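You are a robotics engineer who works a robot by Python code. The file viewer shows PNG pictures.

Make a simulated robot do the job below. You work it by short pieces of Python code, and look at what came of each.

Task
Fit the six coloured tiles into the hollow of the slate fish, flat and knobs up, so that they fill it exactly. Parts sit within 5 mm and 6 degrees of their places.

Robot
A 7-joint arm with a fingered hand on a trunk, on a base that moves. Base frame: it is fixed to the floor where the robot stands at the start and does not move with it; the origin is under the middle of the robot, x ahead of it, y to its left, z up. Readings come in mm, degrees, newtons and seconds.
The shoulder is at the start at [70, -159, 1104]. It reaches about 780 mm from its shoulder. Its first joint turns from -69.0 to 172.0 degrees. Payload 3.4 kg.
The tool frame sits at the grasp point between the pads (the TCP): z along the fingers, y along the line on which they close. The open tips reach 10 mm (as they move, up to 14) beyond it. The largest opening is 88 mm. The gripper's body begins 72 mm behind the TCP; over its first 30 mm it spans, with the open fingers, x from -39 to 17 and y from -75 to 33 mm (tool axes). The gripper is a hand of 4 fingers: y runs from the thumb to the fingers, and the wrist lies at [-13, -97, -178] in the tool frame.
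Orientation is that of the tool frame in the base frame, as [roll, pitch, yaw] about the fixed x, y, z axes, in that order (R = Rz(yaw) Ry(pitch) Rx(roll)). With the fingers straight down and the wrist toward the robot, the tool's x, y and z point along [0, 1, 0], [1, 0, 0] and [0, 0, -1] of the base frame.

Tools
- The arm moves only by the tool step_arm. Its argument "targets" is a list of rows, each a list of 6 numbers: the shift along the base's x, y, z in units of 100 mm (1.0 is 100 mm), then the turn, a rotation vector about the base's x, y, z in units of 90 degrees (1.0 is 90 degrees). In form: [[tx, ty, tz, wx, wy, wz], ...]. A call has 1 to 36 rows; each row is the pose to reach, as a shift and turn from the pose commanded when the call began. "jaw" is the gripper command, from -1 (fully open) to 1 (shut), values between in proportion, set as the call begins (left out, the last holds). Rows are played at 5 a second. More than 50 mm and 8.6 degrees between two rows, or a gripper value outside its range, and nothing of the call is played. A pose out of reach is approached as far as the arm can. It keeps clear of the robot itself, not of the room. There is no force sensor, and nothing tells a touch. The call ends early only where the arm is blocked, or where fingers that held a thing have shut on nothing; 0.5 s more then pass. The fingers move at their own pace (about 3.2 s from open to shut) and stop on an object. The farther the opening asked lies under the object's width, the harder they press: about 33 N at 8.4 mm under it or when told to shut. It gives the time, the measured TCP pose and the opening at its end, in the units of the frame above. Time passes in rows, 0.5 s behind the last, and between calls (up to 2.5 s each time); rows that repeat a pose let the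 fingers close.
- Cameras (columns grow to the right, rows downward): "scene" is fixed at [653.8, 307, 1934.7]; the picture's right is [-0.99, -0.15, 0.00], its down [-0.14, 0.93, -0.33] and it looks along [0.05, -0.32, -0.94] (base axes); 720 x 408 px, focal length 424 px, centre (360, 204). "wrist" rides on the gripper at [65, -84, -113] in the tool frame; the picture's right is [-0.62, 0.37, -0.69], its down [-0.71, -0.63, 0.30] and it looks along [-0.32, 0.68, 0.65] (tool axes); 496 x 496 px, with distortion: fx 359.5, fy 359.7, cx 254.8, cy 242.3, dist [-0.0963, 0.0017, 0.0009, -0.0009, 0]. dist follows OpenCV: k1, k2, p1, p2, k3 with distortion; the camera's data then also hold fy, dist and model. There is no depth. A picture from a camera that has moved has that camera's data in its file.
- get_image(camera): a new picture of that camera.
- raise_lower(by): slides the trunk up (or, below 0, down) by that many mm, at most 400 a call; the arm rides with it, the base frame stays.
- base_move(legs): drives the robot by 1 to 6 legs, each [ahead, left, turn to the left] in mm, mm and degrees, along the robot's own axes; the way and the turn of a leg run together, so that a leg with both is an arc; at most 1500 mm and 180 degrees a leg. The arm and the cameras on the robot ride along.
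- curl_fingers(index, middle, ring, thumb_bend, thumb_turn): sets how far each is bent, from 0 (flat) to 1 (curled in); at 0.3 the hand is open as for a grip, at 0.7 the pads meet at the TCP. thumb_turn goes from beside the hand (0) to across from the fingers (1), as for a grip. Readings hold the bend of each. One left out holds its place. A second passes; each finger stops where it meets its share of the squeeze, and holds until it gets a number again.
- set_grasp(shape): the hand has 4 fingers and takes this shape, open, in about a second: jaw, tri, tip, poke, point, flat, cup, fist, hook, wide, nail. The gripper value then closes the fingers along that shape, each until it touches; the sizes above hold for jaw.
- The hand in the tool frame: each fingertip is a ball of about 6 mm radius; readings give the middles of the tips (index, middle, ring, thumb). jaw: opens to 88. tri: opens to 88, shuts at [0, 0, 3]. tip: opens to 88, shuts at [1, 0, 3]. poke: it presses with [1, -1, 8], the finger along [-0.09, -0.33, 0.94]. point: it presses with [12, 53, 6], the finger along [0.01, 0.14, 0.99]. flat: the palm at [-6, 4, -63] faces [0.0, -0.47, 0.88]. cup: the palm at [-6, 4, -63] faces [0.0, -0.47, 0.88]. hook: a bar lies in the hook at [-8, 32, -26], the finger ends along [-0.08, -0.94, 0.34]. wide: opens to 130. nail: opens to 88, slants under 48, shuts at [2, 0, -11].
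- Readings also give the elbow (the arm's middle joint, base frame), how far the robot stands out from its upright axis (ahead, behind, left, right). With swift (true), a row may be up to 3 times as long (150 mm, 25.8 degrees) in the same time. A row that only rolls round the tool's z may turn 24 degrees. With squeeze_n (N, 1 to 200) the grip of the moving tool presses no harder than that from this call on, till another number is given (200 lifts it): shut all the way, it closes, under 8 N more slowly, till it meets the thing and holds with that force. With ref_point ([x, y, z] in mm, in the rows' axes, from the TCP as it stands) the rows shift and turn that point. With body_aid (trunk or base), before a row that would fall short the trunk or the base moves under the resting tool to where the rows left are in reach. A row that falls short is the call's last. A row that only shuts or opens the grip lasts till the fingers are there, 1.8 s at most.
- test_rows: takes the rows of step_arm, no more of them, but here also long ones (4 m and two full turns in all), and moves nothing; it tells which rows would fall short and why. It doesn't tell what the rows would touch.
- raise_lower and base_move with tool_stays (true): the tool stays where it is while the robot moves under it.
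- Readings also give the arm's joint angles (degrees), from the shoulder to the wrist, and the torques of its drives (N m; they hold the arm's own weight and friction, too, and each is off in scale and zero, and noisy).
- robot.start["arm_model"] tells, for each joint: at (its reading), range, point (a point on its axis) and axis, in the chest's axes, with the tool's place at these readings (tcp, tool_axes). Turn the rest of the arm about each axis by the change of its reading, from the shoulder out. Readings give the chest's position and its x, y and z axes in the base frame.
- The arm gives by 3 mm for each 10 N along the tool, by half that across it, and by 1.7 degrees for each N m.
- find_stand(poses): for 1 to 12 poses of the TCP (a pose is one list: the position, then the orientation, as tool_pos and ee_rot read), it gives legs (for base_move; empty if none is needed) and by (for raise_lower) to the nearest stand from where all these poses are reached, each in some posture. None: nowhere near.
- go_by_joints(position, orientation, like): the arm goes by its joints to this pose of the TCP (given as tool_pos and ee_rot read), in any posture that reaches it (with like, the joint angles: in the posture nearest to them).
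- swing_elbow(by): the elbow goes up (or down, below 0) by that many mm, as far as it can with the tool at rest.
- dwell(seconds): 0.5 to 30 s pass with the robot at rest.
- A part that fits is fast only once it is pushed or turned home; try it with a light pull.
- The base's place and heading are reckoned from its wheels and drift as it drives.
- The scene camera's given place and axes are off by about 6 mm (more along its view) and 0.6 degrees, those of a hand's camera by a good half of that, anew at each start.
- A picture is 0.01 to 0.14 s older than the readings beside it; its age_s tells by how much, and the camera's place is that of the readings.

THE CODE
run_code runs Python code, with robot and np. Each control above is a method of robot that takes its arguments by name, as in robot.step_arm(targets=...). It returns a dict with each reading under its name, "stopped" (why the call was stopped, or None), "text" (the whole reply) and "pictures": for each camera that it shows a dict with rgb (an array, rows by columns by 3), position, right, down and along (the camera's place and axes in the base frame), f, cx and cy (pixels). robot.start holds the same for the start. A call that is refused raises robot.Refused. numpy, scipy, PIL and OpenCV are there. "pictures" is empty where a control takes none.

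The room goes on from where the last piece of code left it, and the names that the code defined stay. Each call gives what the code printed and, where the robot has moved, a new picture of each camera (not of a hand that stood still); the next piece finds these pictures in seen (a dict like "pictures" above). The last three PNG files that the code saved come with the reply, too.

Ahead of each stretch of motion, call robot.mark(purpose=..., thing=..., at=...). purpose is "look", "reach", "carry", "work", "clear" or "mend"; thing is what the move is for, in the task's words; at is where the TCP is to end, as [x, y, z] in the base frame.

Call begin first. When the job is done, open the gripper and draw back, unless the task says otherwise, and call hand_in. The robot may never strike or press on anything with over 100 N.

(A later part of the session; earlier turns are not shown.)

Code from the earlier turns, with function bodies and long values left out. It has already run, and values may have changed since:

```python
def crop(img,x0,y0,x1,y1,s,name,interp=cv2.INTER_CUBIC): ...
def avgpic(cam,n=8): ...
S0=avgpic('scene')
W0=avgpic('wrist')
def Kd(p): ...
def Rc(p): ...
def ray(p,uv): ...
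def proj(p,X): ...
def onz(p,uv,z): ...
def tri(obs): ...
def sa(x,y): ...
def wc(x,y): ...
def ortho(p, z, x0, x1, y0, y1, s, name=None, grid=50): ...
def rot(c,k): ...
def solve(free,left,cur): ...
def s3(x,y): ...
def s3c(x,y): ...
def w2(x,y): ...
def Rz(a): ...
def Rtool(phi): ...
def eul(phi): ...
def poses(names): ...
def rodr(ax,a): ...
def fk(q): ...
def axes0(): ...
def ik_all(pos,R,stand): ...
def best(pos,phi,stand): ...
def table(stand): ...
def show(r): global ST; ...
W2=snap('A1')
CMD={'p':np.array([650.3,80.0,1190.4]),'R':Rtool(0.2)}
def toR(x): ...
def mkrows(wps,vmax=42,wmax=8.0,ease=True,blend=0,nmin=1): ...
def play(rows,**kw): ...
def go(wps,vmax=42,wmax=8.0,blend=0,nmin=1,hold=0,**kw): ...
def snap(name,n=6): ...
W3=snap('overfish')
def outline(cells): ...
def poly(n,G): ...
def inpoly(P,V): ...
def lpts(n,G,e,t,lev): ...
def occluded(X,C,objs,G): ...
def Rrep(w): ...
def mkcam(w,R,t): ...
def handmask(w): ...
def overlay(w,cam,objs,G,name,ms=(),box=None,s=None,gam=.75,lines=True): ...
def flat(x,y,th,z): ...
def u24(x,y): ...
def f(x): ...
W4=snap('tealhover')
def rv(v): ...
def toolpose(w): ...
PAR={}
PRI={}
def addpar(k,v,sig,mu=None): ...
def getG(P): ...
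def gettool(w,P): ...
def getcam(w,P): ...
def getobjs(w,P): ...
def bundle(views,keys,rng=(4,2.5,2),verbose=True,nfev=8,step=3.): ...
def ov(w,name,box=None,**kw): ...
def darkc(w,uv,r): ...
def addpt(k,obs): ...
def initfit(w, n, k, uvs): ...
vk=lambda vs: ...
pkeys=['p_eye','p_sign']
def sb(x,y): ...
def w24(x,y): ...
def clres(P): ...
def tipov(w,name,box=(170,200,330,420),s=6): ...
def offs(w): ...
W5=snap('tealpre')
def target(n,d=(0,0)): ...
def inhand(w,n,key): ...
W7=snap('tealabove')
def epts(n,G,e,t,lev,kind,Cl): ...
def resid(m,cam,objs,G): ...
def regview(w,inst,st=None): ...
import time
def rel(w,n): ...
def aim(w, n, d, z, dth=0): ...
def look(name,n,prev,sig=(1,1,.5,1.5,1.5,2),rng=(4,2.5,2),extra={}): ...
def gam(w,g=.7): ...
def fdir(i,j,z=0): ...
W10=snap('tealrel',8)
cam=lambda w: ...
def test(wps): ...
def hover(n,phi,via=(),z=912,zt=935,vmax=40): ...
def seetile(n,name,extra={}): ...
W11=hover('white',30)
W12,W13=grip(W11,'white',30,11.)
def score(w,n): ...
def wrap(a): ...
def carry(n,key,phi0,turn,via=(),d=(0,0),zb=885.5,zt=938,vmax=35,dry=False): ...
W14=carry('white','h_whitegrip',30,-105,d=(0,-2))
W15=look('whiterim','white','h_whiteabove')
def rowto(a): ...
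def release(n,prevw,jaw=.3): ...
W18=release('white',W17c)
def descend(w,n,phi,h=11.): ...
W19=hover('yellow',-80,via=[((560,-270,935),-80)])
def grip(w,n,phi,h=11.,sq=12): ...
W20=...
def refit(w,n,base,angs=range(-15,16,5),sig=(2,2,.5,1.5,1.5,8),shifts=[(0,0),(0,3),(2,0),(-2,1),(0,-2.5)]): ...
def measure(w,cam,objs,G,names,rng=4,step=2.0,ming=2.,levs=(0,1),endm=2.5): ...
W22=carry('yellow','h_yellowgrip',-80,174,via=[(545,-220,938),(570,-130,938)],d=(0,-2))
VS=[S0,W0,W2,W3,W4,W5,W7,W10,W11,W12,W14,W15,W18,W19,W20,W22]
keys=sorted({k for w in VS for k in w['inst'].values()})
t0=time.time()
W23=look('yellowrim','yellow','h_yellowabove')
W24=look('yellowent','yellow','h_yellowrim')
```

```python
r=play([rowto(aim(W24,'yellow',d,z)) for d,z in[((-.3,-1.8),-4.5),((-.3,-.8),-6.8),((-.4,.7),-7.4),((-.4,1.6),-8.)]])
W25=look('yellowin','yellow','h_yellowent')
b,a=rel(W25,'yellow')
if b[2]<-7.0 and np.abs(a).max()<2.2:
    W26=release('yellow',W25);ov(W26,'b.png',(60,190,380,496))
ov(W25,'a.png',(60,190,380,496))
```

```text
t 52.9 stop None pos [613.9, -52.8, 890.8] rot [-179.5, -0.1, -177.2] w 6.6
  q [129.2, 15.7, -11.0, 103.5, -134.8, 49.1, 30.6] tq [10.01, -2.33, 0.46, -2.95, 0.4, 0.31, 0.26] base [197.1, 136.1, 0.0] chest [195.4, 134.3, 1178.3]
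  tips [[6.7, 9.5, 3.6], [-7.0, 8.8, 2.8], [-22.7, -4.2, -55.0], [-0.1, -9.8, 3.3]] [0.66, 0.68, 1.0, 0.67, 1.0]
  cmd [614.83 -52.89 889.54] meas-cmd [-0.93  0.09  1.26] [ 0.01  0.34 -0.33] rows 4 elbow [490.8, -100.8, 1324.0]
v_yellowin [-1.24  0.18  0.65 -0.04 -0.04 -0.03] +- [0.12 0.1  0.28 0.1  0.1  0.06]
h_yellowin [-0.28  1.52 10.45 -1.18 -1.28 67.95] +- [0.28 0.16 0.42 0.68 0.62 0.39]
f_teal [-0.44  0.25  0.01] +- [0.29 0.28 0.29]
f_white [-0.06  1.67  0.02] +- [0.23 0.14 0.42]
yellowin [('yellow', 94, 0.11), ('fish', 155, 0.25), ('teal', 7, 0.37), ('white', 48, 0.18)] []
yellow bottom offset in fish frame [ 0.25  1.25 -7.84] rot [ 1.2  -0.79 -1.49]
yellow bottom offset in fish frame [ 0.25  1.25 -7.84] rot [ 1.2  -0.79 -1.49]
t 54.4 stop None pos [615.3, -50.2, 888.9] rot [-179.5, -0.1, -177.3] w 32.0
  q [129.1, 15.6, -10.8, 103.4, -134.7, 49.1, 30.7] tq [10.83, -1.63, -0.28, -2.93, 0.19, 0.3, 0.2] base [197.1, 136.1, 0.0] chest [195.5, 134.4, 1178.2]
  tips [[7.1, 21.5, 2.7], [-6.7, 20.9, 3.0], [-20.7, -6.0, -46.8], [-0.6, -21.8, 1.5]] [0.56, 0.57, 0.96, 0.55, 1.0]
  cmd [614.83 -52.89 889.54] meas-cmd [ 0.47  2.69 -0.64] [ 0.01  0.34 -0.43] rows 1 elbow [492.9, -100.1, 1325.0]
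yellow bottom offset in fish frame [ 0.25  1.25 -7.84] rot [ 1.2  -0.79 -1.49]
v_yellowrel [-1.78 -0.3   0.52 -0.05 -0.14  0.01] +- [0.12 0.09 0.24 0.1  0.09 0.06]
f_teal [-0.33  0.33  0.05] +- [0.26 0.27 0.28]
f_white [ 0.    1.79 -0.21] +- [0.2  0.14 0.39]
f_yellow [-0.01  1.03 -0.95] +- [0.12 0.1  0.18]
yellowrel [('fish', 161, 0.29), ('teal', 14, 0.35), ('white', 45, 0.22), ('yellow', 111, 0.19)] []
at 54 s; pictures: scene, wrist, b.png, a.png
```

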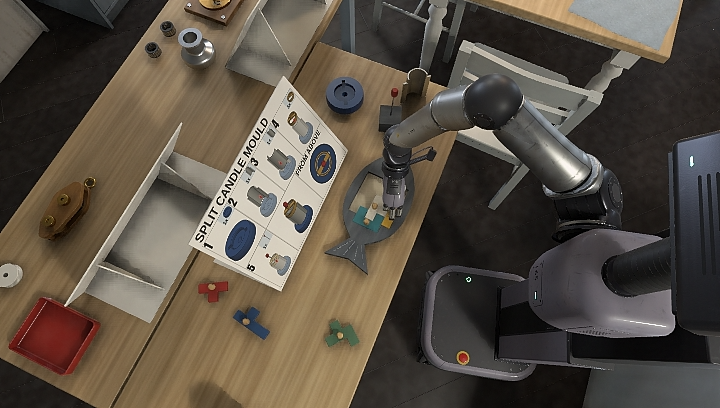

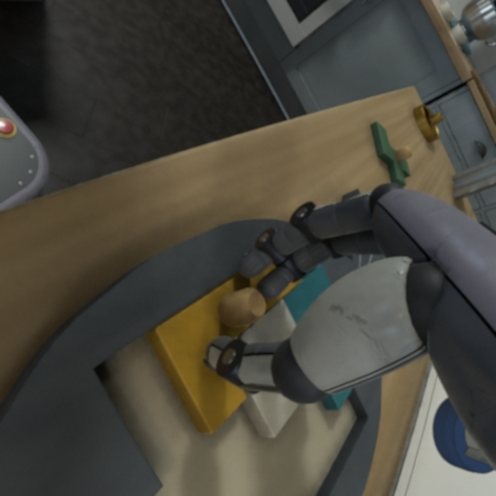

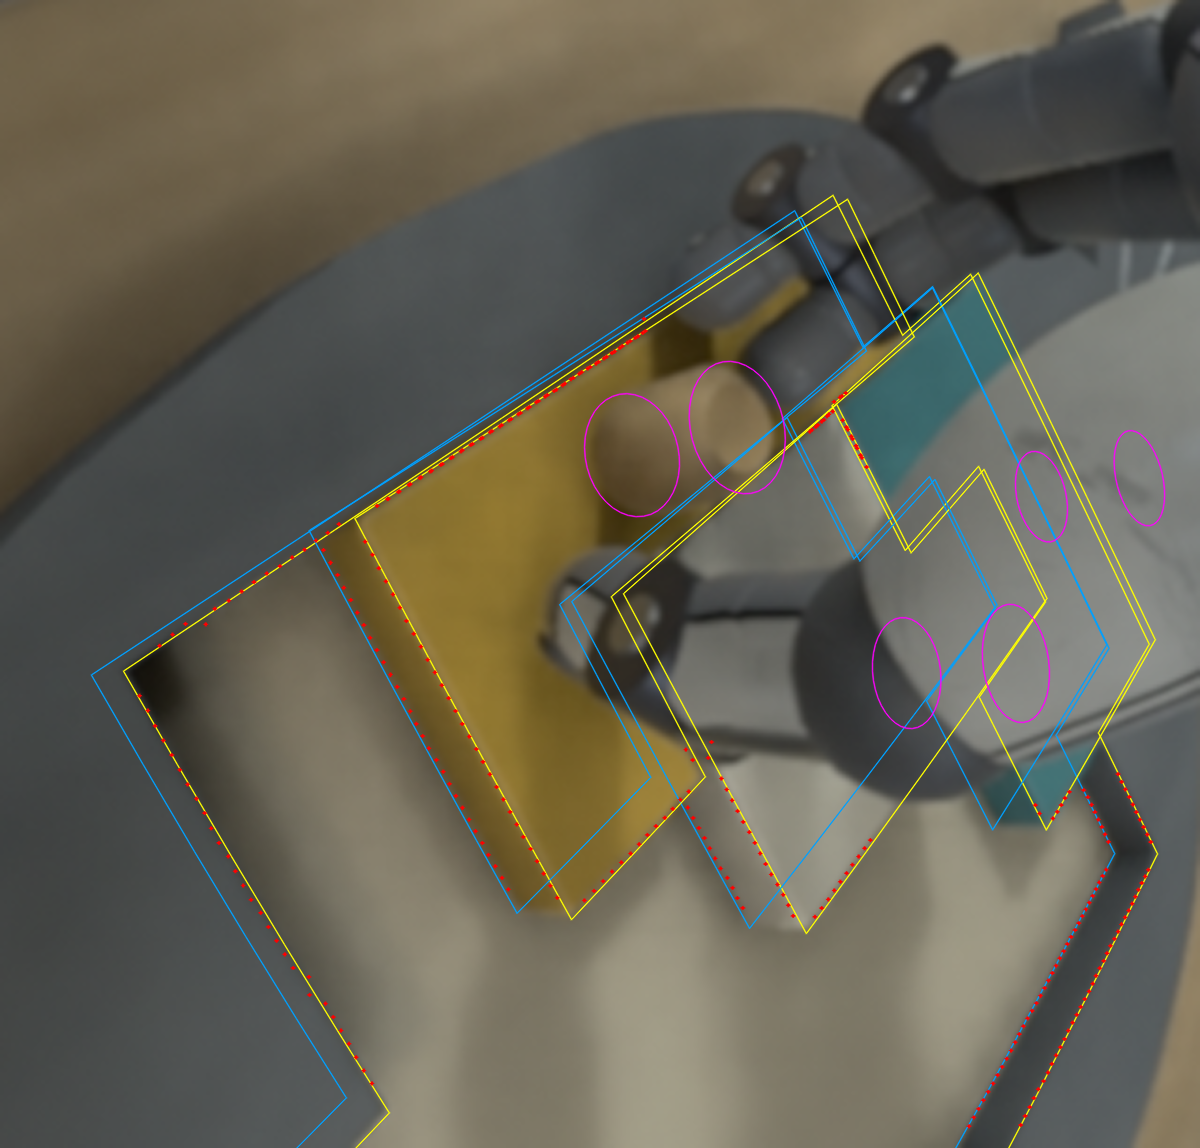

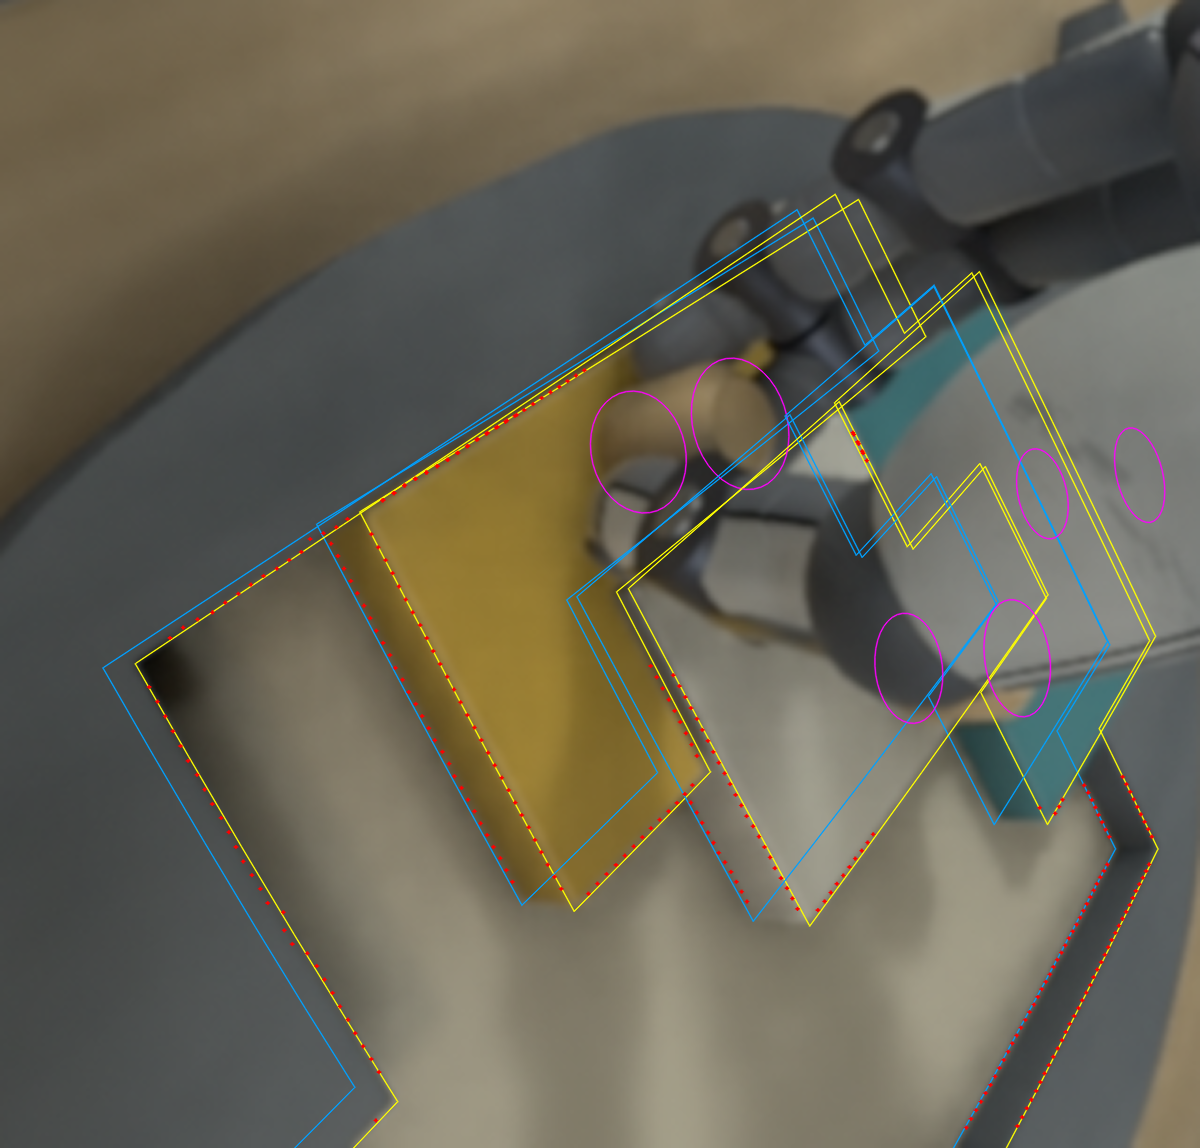

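```python
print('brass',onz(cam(W26),[(425,135),(415,115)],862),'grey',onz(cam(W26),[(350,193)],862),onz(cam(W26),[(350,193)],900))
gp=PAR['o_green'];xy,th=target('green')
for ph in(-35,-25,-10,0):
    print(ph,test([(CMD['p']+[0,0,45],93),((650,110,935),(93+ph)/2),((*gp[:2],935),ph),((*gp[:2],882),ph),((*gp[:2],938),ph),((690,100,938),ph+63),((*xy,938),ph+126),((*xy,890),ph+135)]))
crop(gam(W24),280,60,496,260,5,'a.png')
```

```text
brass [[769.83 515.38 862.  ]
 [731.54 523.23 862.  ]] grey [[664.06 146.39 862.  ]] [[633.12  69.32 900.  ]]
-35 every row is in reach

-25 every row is in reach

-10 every row is in reach

0 every row is in reach
at 54 s; pictures: scene, wrist, a.png
```

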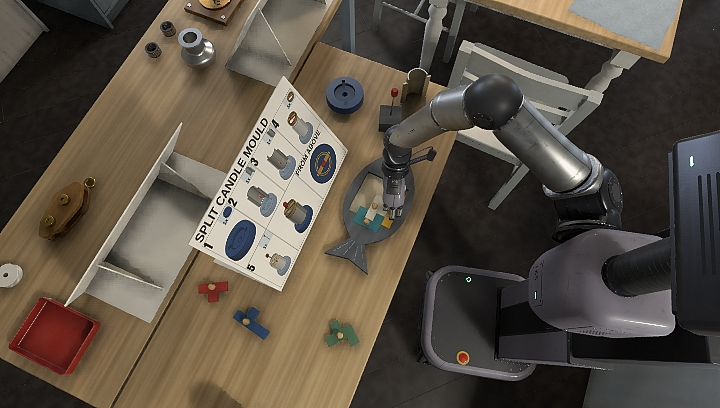

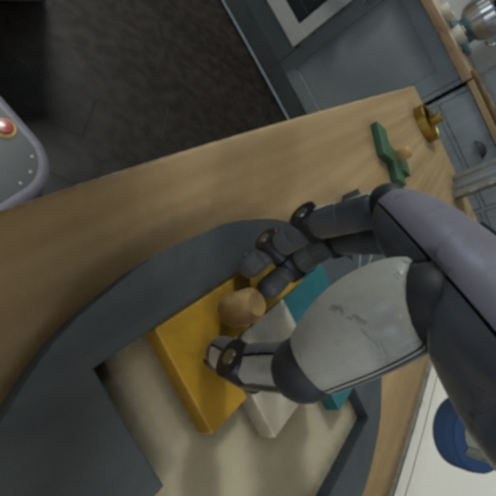

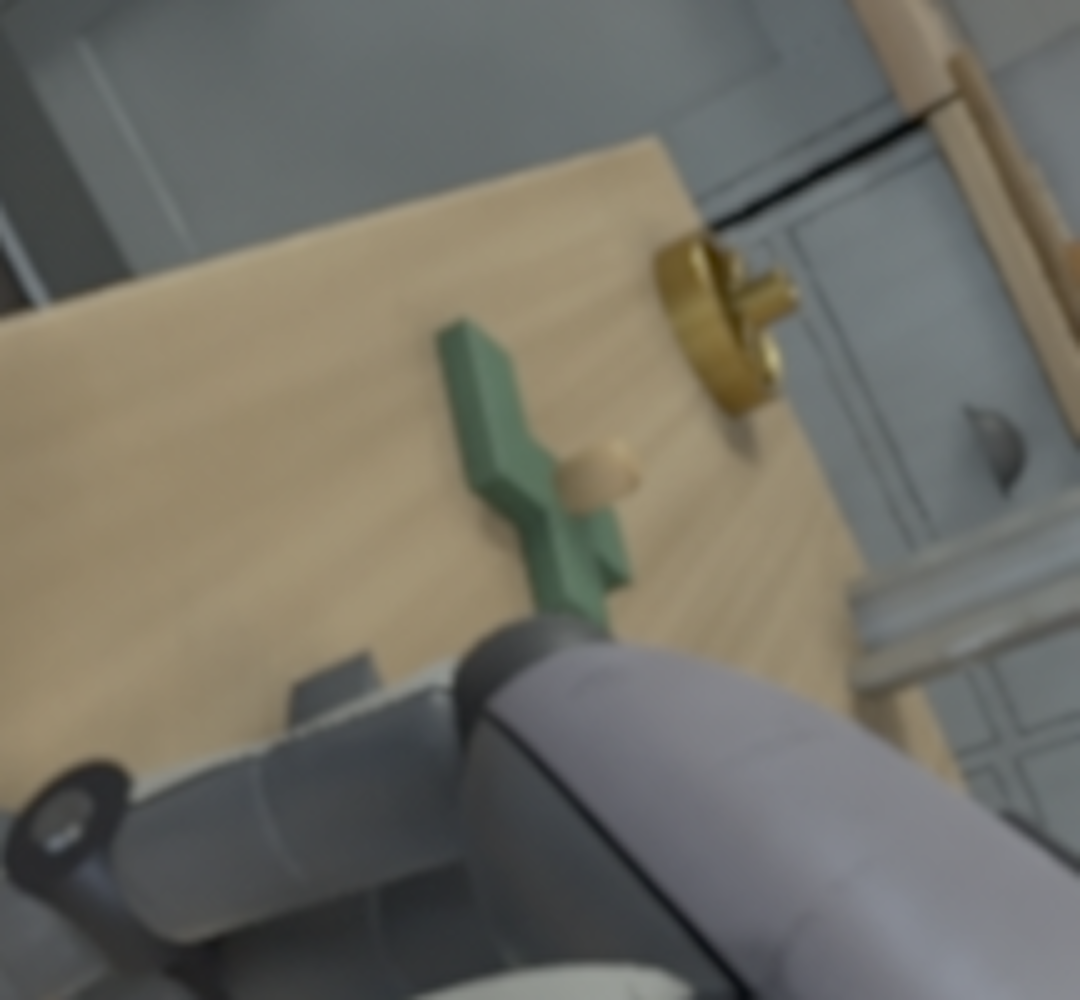

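```python
OFF=np.array([-.5,1.8,.8])
W27=hover('green',-20,via=[((655,115,935),36)])
ov(W27,'a.png');crop(gam(W27),120,240,300,420,5,'b.png')
S2=avgpic('scene',4);crop(S2['rgb'],330,145,430,245,10,'c.png')
```

```text
t 58.8 stop None pos [702.9, 286.5, 913.4] rot [-179.8, -0.2, 69.6] w 32.0
  q [98.2, -9.3, 63.7, 76.8, -111.8, -76.8, 113.8] tq [11.58, 0.87, 3.59, -2.13, -0.4, -0.27, 0.24] base [197.1, 136.1, 0.0] chest [196.4, 134.9, 1178.1]
  tips [[7.1, 21.5, 2.7], [-6.7, 20.9, 3.0], [-20.7, -6.0, -46.8], [-0.6, -21.8, 1.5]] [0.56, 0.57, 0.95, 0.55, 1.0]
  cmd [702.9  286.11 911.2 ] meas-cmd [0.   0.39 2.2 ] [ 0.03 -0.03 -0.4 ] rows 18 elbow [537.1, 49.1, 1204.9]
v_greenhover [ 0.    0.01 -2.01 -0.05 -0.04 -0.  ] +- [0.3  0.3  0.35 0.12 0.12 0.12]
o_greenhover [701.95 286.76  36.67] +- [0.34 0.36 0.21]
greenhover [('green', 161, 0.35)] []
knob in tool [ 0.09 -0.93 39.41]
at 59 s; pictures: scene, wrist, a.png, b.png, c.png
```

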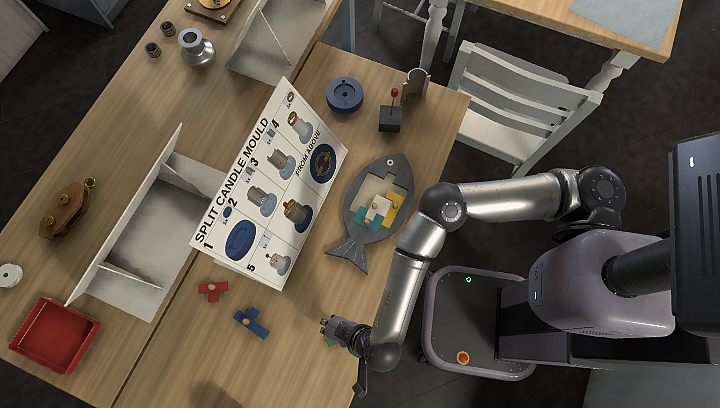

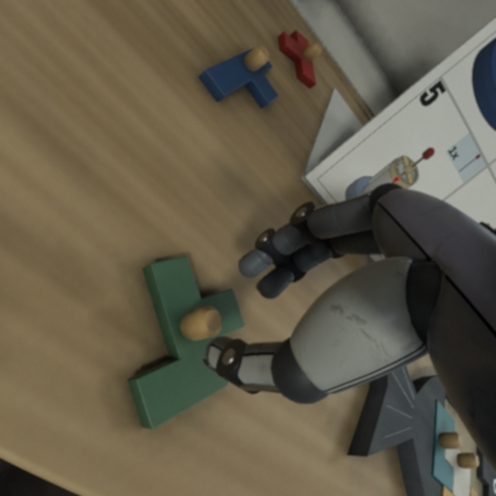

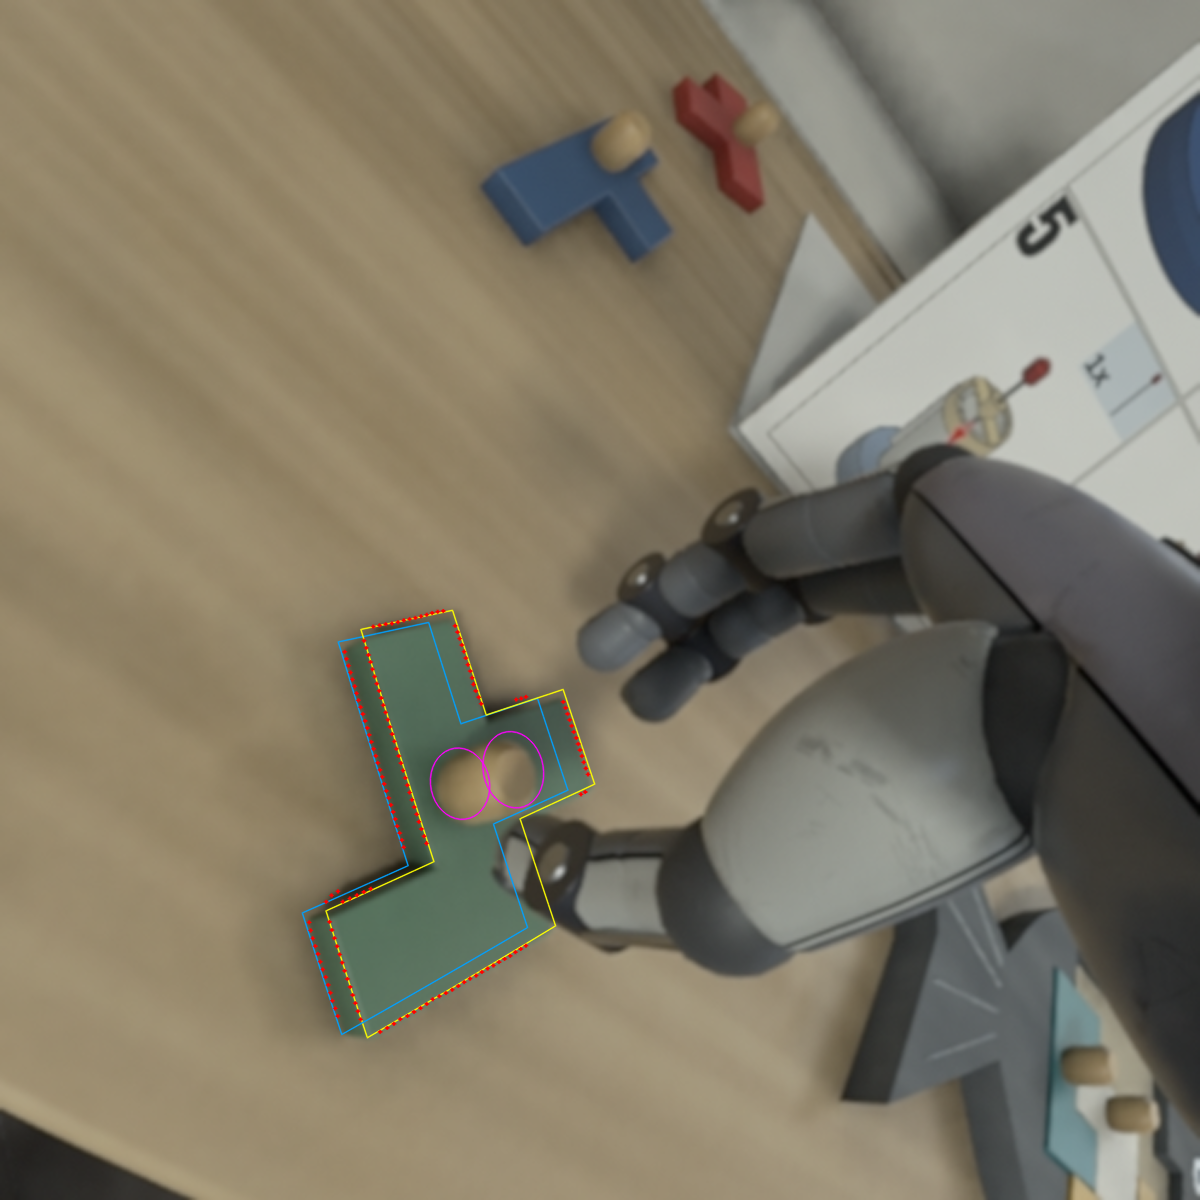

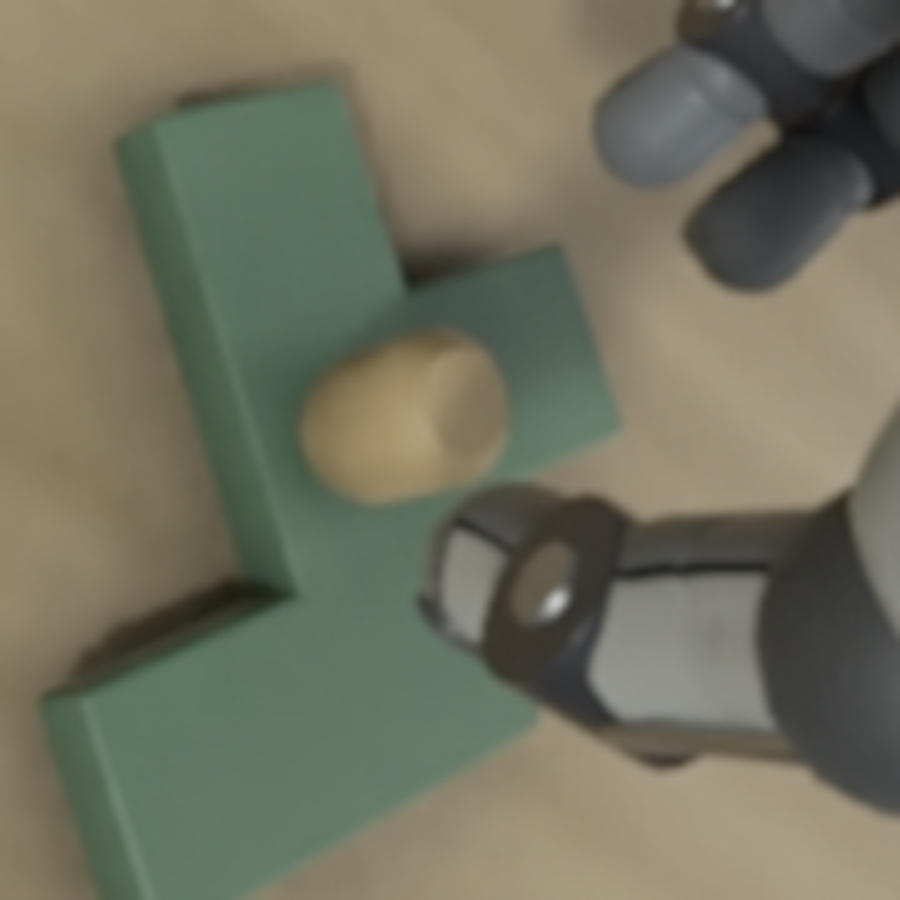

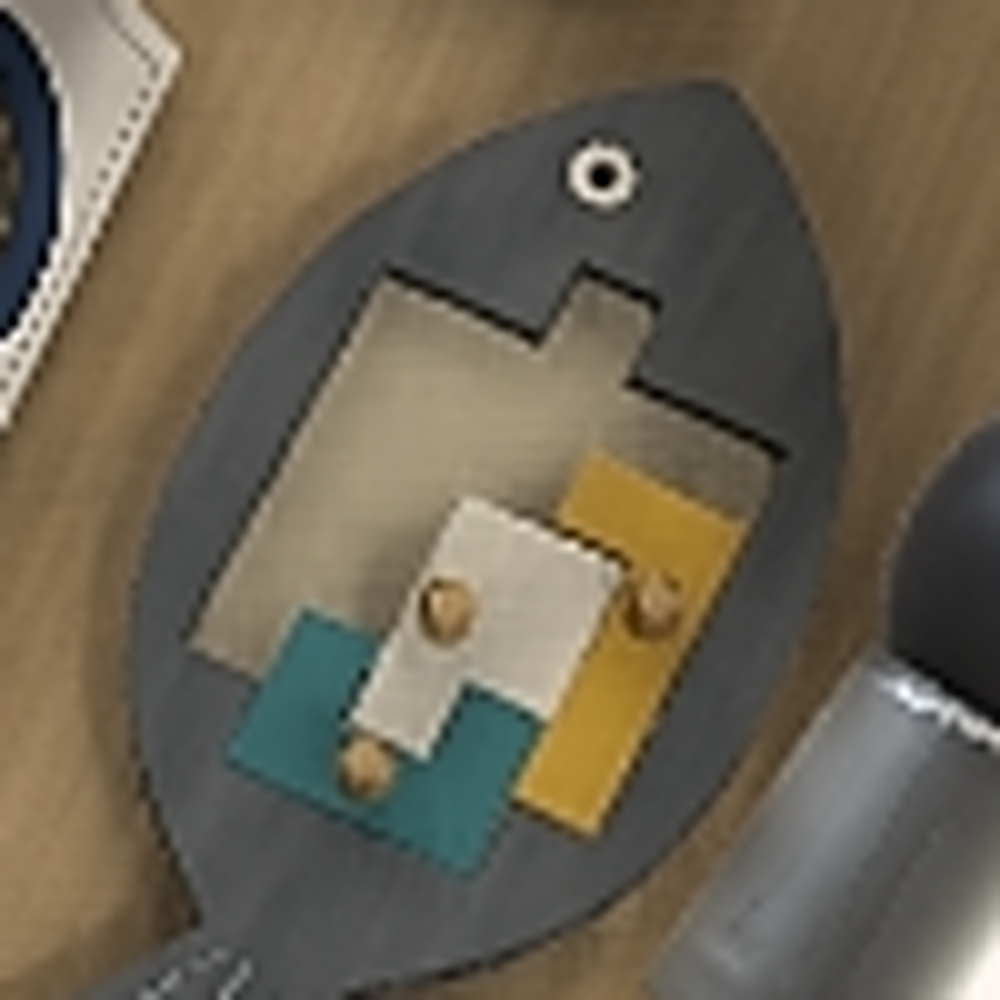

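```python
W27['inst'].update(blue='o_blue',fish='o_fish',teal='f_teal');PRI['v_greenhover'][1][2]=.35;PRI['v_greenhover'][0][2]=-.3
bundle([W27],vk([W27])+['o_greenhover'],rng=(4,2,1.5),step=1.5)
R,t=gettool(W27,PAR);print('knob in tool',R.T@(getobjs(W27,PAR)['green'][1]-t),offs(W27))
ph=-20
ok=test([((*gp[:2],882),ph),((*gp[:2],938),ph),((690,100,938),ph+63),((*xy,938),ph+126),((*xy,890),ph+138)]);print(ok)
def descend(w,n,phi,h=11.):
    to=getobjs(w,PAR)[n][1];tg=to-Rtool(phi)@[-.1,0.2,h]
    return go([(tg-offs(w)+[0,0,14],phi),(tg-offs(w),phi)],vmax=14)
if ok.startswith('every'): W28,W29=grip(W27,'green',-20,11.)
```

```text
v_greenhover [ 0.15 -1.34 -0.66  0.04  0.02  0.09] +- [0.37 0.22 0.17 0.04 0.07 0.06]
o_greenhover [701.64 284.19  36.37] +- [0.33 0.24 0.12]
greenhover [('green', 162, 0.18), ('blue', 99, 0.29), ('fish', 132, 0.31), ('teal', 136, 0.36)] []
knob in tool [-1.26 -0.88 40.75] [ 0.08 -1.25  0.35]
every row is in reach

t 60.0 stop None pos [700.1, 287.3, 881.9] rot [-179.9, -0.2, 69.6] w 32.0
  q [95.4, -10.8, 60.7, 75.0, -113.5, -74.5, 115.7] tq [11.45, 0.55, 3.54, -2.35, -0.34, -0.12, 0.25] base [197.1, 136.1, 0.0] chest [196.3, 135.1, 1178.1]
  tips [[7.1, 21.5, 2.7], [-6.7, 20.9, 3.0], [-20.7, -6.0, -46.8], [-0.6, -21.8, 1.5]] [0.56, 0.57, 0.95, 0.55, 1.0]
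  cmd [701.4  285.6  881.45] meas-cmd [-1.3   1.7   0.45] [ 0.22  0.02 -0.4 ] rows 4 elbow [536.9, 52.2, 1189.6]
v_greenpre [ 0.04 -0.1   0.47 -0.01  0.03 -0.  ] +- [0.97 0.97 0.24 0.11 0.12 0.12]
o_greenpre [701.05 285.81  36.59] +- [0.97 0.99 0.18]
greenpre [('green', 137, 0.22)] []
knob in tool [-0.64  0.61 11.6 ]
t 62.0 stop None pos [700.1, 287.4, 881.9] rot [-179.9, -0.2, 69.6] w 7.7
  q [95.4, -10.8, 60.7, 75.0, -113.5, -74.5, 115.7] tq [11.83, 0.85, 3.65, -2.15, -0.27, -0.19, 0.21] base [197.1, 136.1, 0.0] chest [196.3, 135.1, 1178.1]
  tips [[7.3, 6.7, 3.8], [-8.3, 8.7, 3.3], [-20.6, -5.2, -51.1], [-0.4, -11.7, 1.8]] [0.69, 0.68, 0.99, 0.64, 1.0]
  cmd [701.4  285.6  881.45] meas-cmd [-1.3   1.8   0.45] [ 0.22  0.02 -0.4 ] rows 1 elbow [536.9, 52.2, 1189.6]
h_greengrip [-2.88 -0.08 12.44 -0.14 -1.2  59.11] +- [0.14 0.11 0.21 0.39 0.45 0.24]
greengrip [('green', 147, 0.1)] []
[(131, (5, (-2, 1))), (130, (5, (0, 0))), (123, (5, (0, -2.5))), (98, (0, (-2, 1)))]
at 62 s; pictures: scene, wrist, a.png, b.png
```

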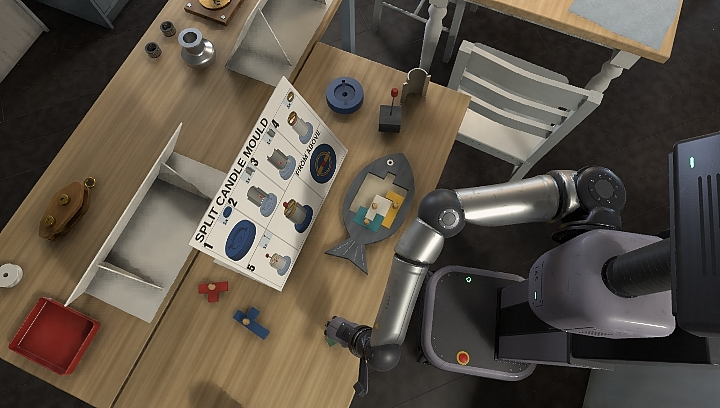

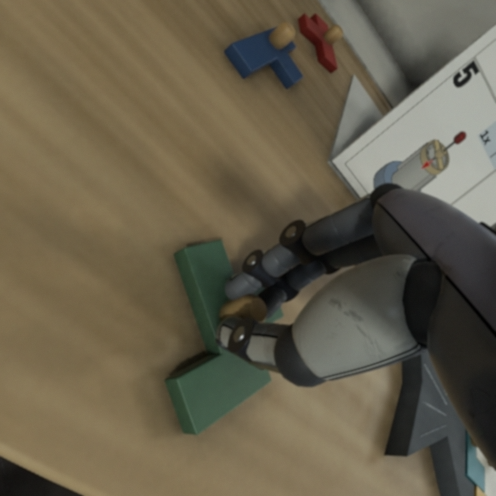

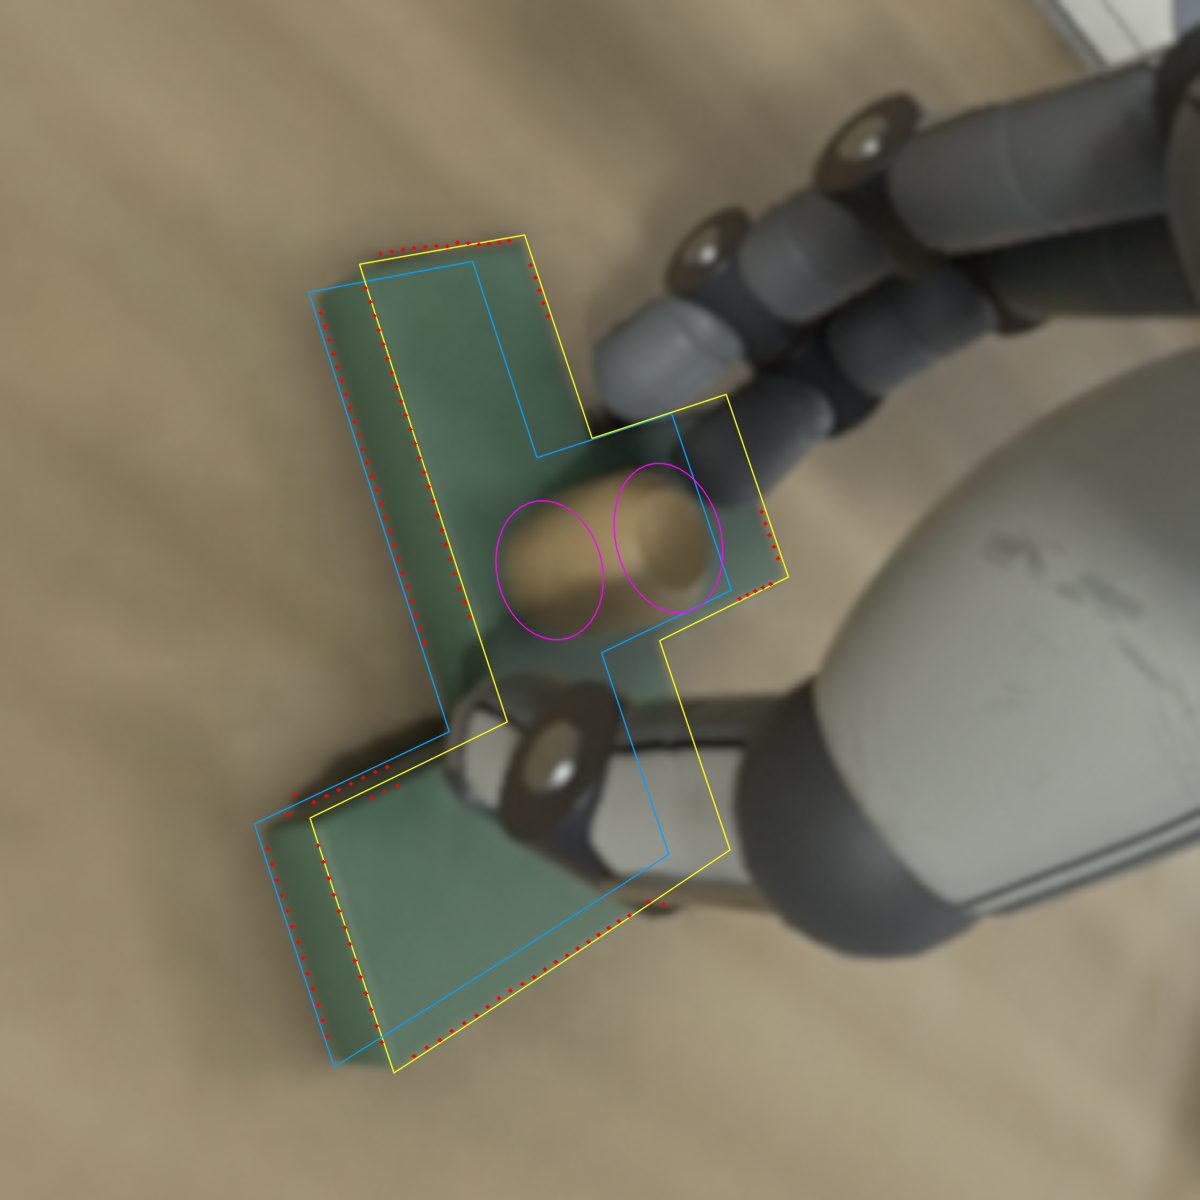

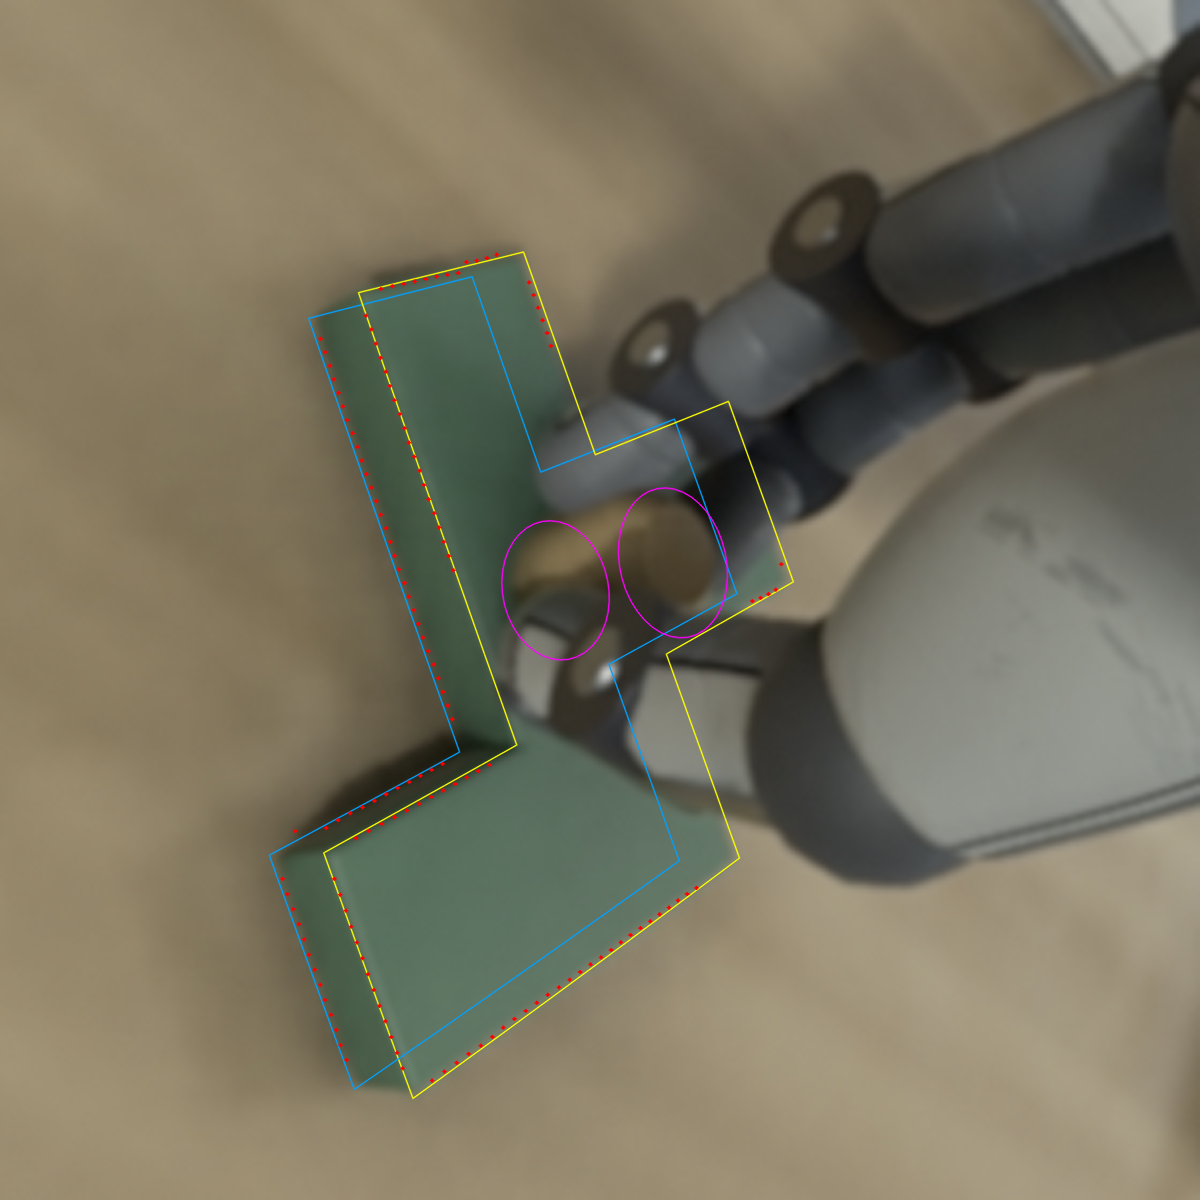

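```python
OFF=np.array([-1.,0.8,1.])
W30=carry('green','h_greengrip',-20,124,d=(0,.5))
ov(W30,'a.png',(60,130,426,496));crop(gam(W30),60,130,426,496,3.2,'b.png')
```

```text
phi 103.07644580397454 19 every row is in reach

t 66.4 stop None pos [670.9, -96.1, 907.8] rot [179.9, -0.3, -167.1] w 8.3
  q [96.9, 58.3, 62.2, 79.3, -42.3, -70.3, -98.3] tq [10.2, -0.16, 4.34, -1.05, 0.36, -0.06, 0.19] base [197.1, 136.1, 0.0] chest [198.0, 134.8, 1177.2]
  tips [[6.5, 6.0, 3.0], [-7.1, 8.4, 3.2], [-21.8, -4.1, -55.6], [-0.4, -11.7, 1.8]] [0.7, 0.68, 1.0, 0.64, 1.0]
  cmd [671.71 -97.49 906.94] meas-cmd [-0.81  1.39  0.86] [ 0.03  0.31 -0.18] rows 19 elbow [437.2, -251.9, 1186.8]
h_greenabove [-2.96 -0.78 11.63 -0.65  0.88 57.01] +- [0.14 0.11 0.2  0.37 0.39 0.24]
greenabove [('green', 150, 0.28)] []
[(114, (0, (2, 0))), (114, (0, (0, -2.5))), (114, (4, (0, -2.5))), (114, (-4, (2, 0)))]
v_greenabove [-1.04  0.36 -0.22  0.05  0.08  0.18] +- [0.12 0.11 0.19 0.07 0.11 0.06]
h_greenabove [-2.96 -0.78 11.63 -0.65  0.88 57.01] +- [0.14 0.11 0.2  0.37 0.39 0.24]
f_teal [-0.12  0.45 -0.34] +- [0.16 0.29 0.32]
f_white [-0.44  1.67 -0.29] +- [0.12 0.21 0.28]
f_yellow [-0.31  0.76 -0.86] +- [0.09 0.11 0.12]
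greenabove [('green', 150, 0.28), ('fish', 127, 0.31), ('teal', 51, 0.16), ('white', 55, 0.09), ('yellow', 177, 0.16)] []
green bottom offset in fish frame [-1.16  0.55  7.41] rot [-0.38 -0.6  -2.12]
at 66 s; pictures: scene, wrist, a.png, b.png
```

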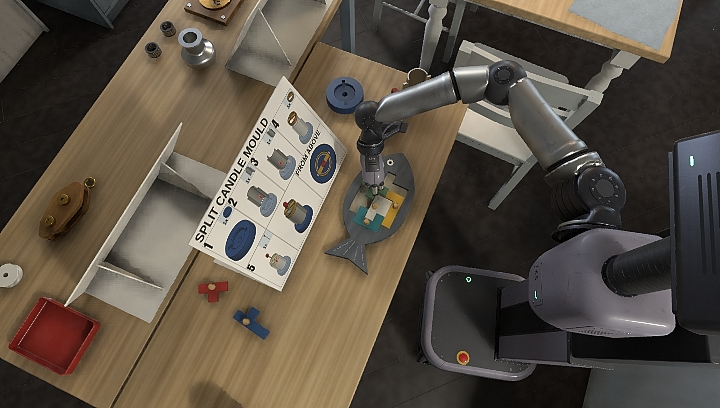

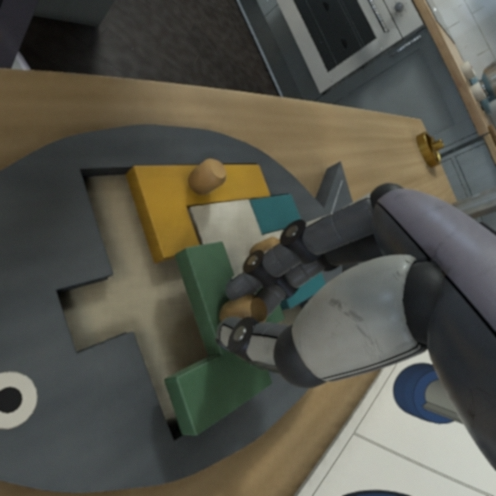

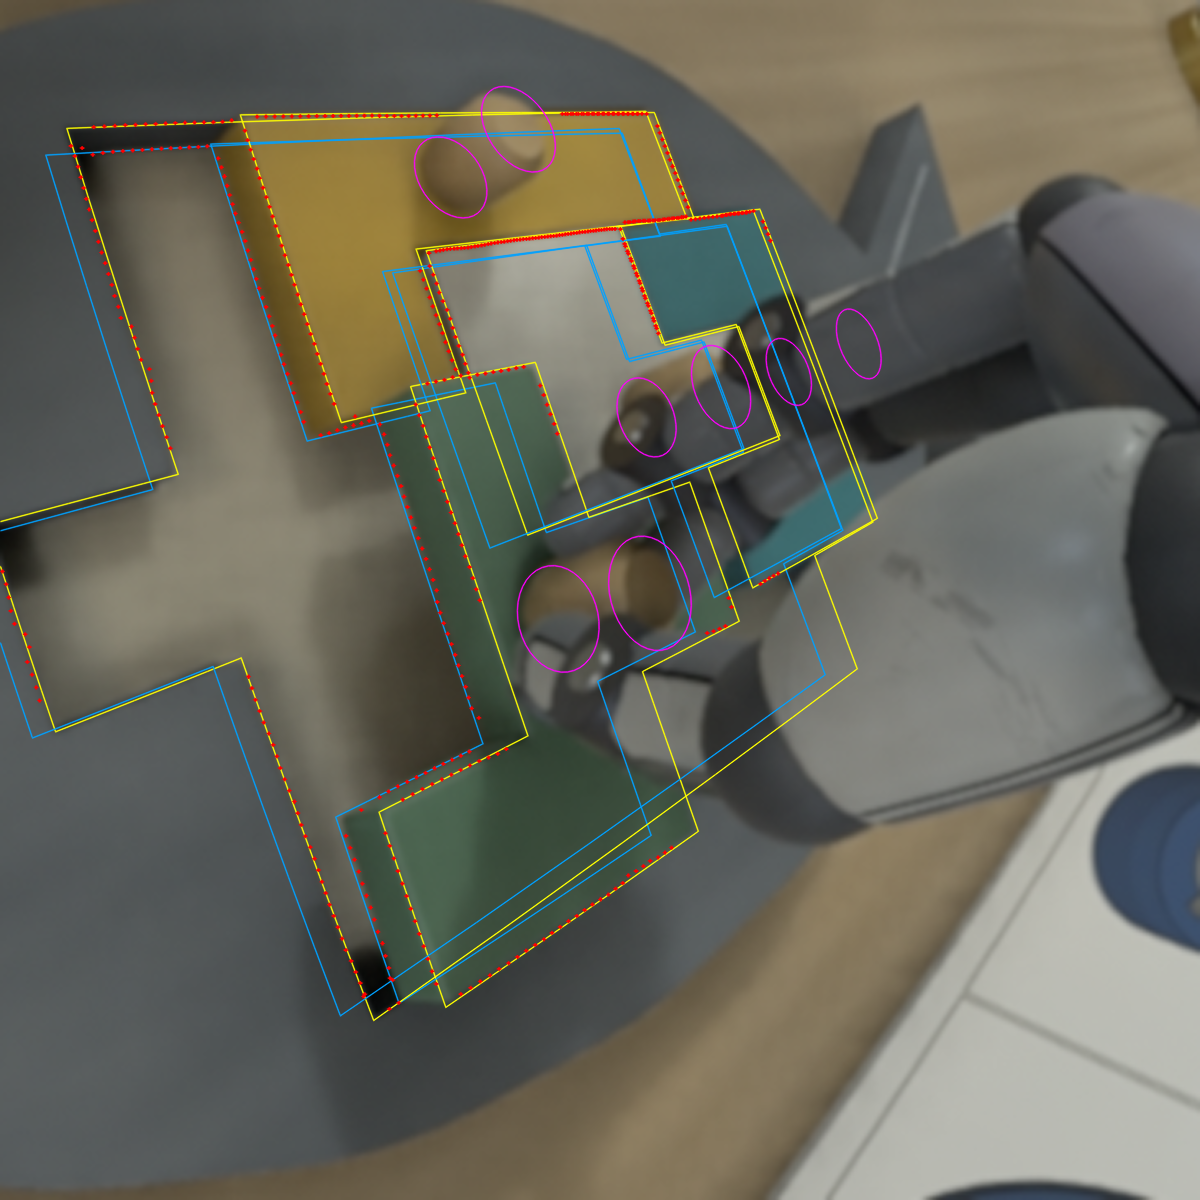

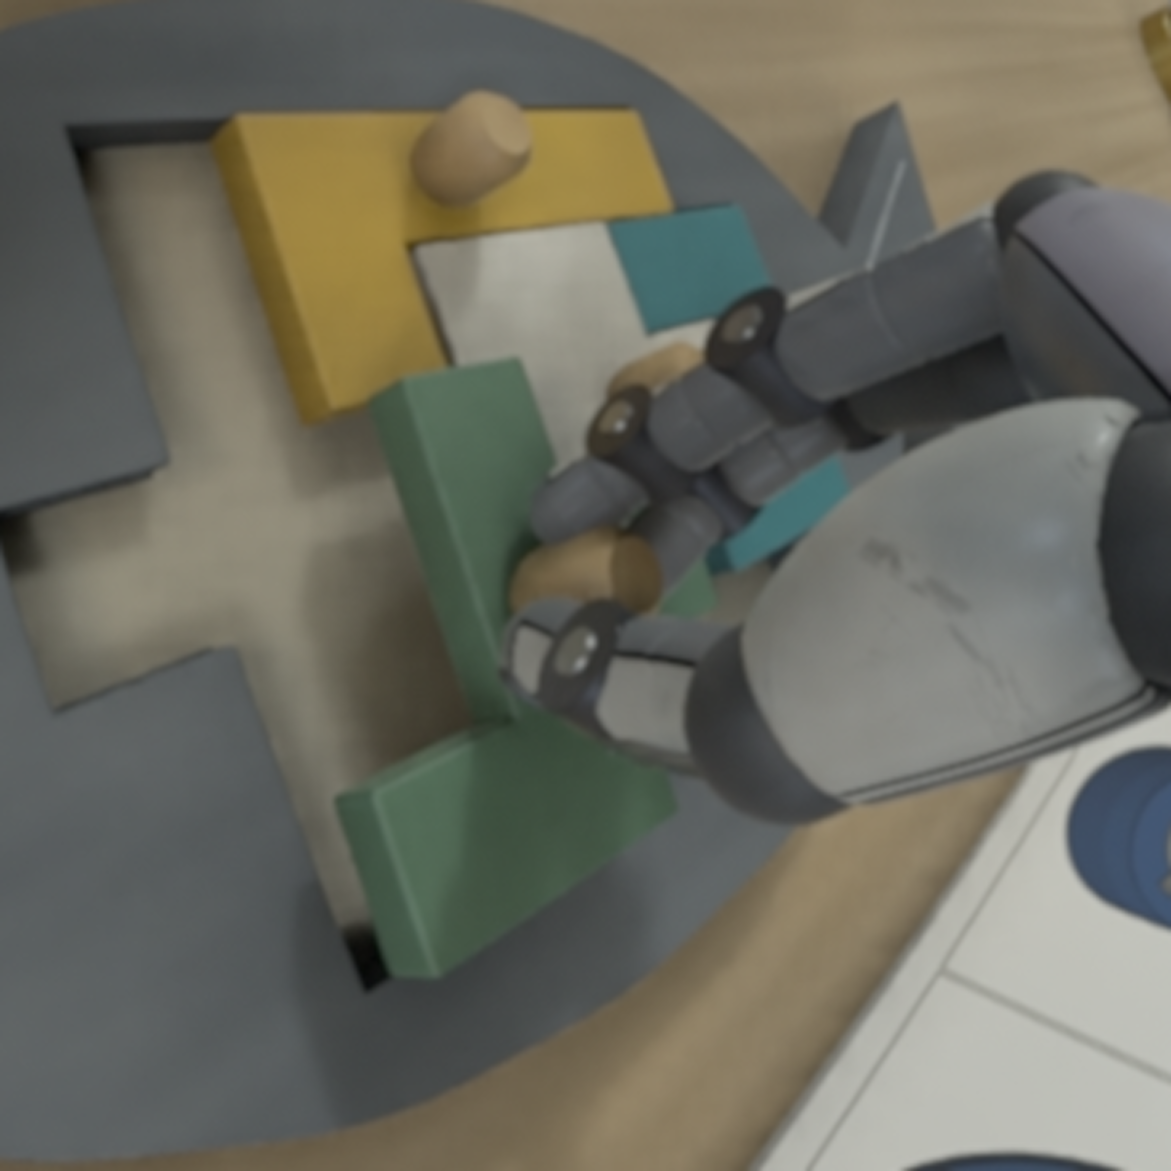

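```python
r=go([aim(W30,'green',(0,.7),3.0)],nmin=2,wmax=5)
W31=look('greenrim','green','h_greenabove')
ov(W31,'a.png',(50,140,370,460))
```

```text
t 67.4 stop None pos [671.6, -96.1, 903.0] rot [179.3, -0.1, -165.0] w 8.3
  q [95.7, 56.8, 62.6, 76.8, -41.3, -71.9, -101.2] tq [10.33, -0.8, 4.33, -1.6, 0.46, -0.08, 0.21] base [197.1, 136.1, 0.0] chest [198.0, 134.8, 1177.2]
  tips [[6.5, 6.0, 3.0], [-7.1, 8.4, 3.2], [-21.8, -4.1, -55.6], [-0.4, -11.7, 1.8]] [0.7, 0.68, 1.0, 0.64, 1.0]
  cmd [673.04 -98.02 902.56] meas-cmd [-1.44  1.92  0.44] [ 0.11 -0.19 -0.2 ] rows 2 elbow [441.1, -244.2, 1180.9]
v_greenrim [-0.41 -0.36 -0.57  0.05  0.13  0.13] +- [0.08 0.12 0.2  0.08 0.09 0.06]
h_greenrim [-2.77 -0.96 11.22 -0.86  1.13 56.7 ] +- [0.13 0.1  0.18 0.36 0.36 0.24]
f_teal [-0.05  0.4  -0.55] +- [0.19 0.29 0.37]
f_white [-0.29  1.63 -0.25] +- [0.13 0.21 0.28]
f_yellow [-0.28  0.76 -0.94] +- [0.1  0.11 0.12]
greenrim [('green', 151, 0.23), ('fish', 154, 0.35), ('teal', 48, 0.41), ('white', 55, 0.06), ('yellow', 178, 0.13)] []
green bottom offset in fish frame [0.96 0.93 3.83] rot [ 0.1  -0.63 -0.35]
at 67 s; pictures: scene, wrist, a.png
```

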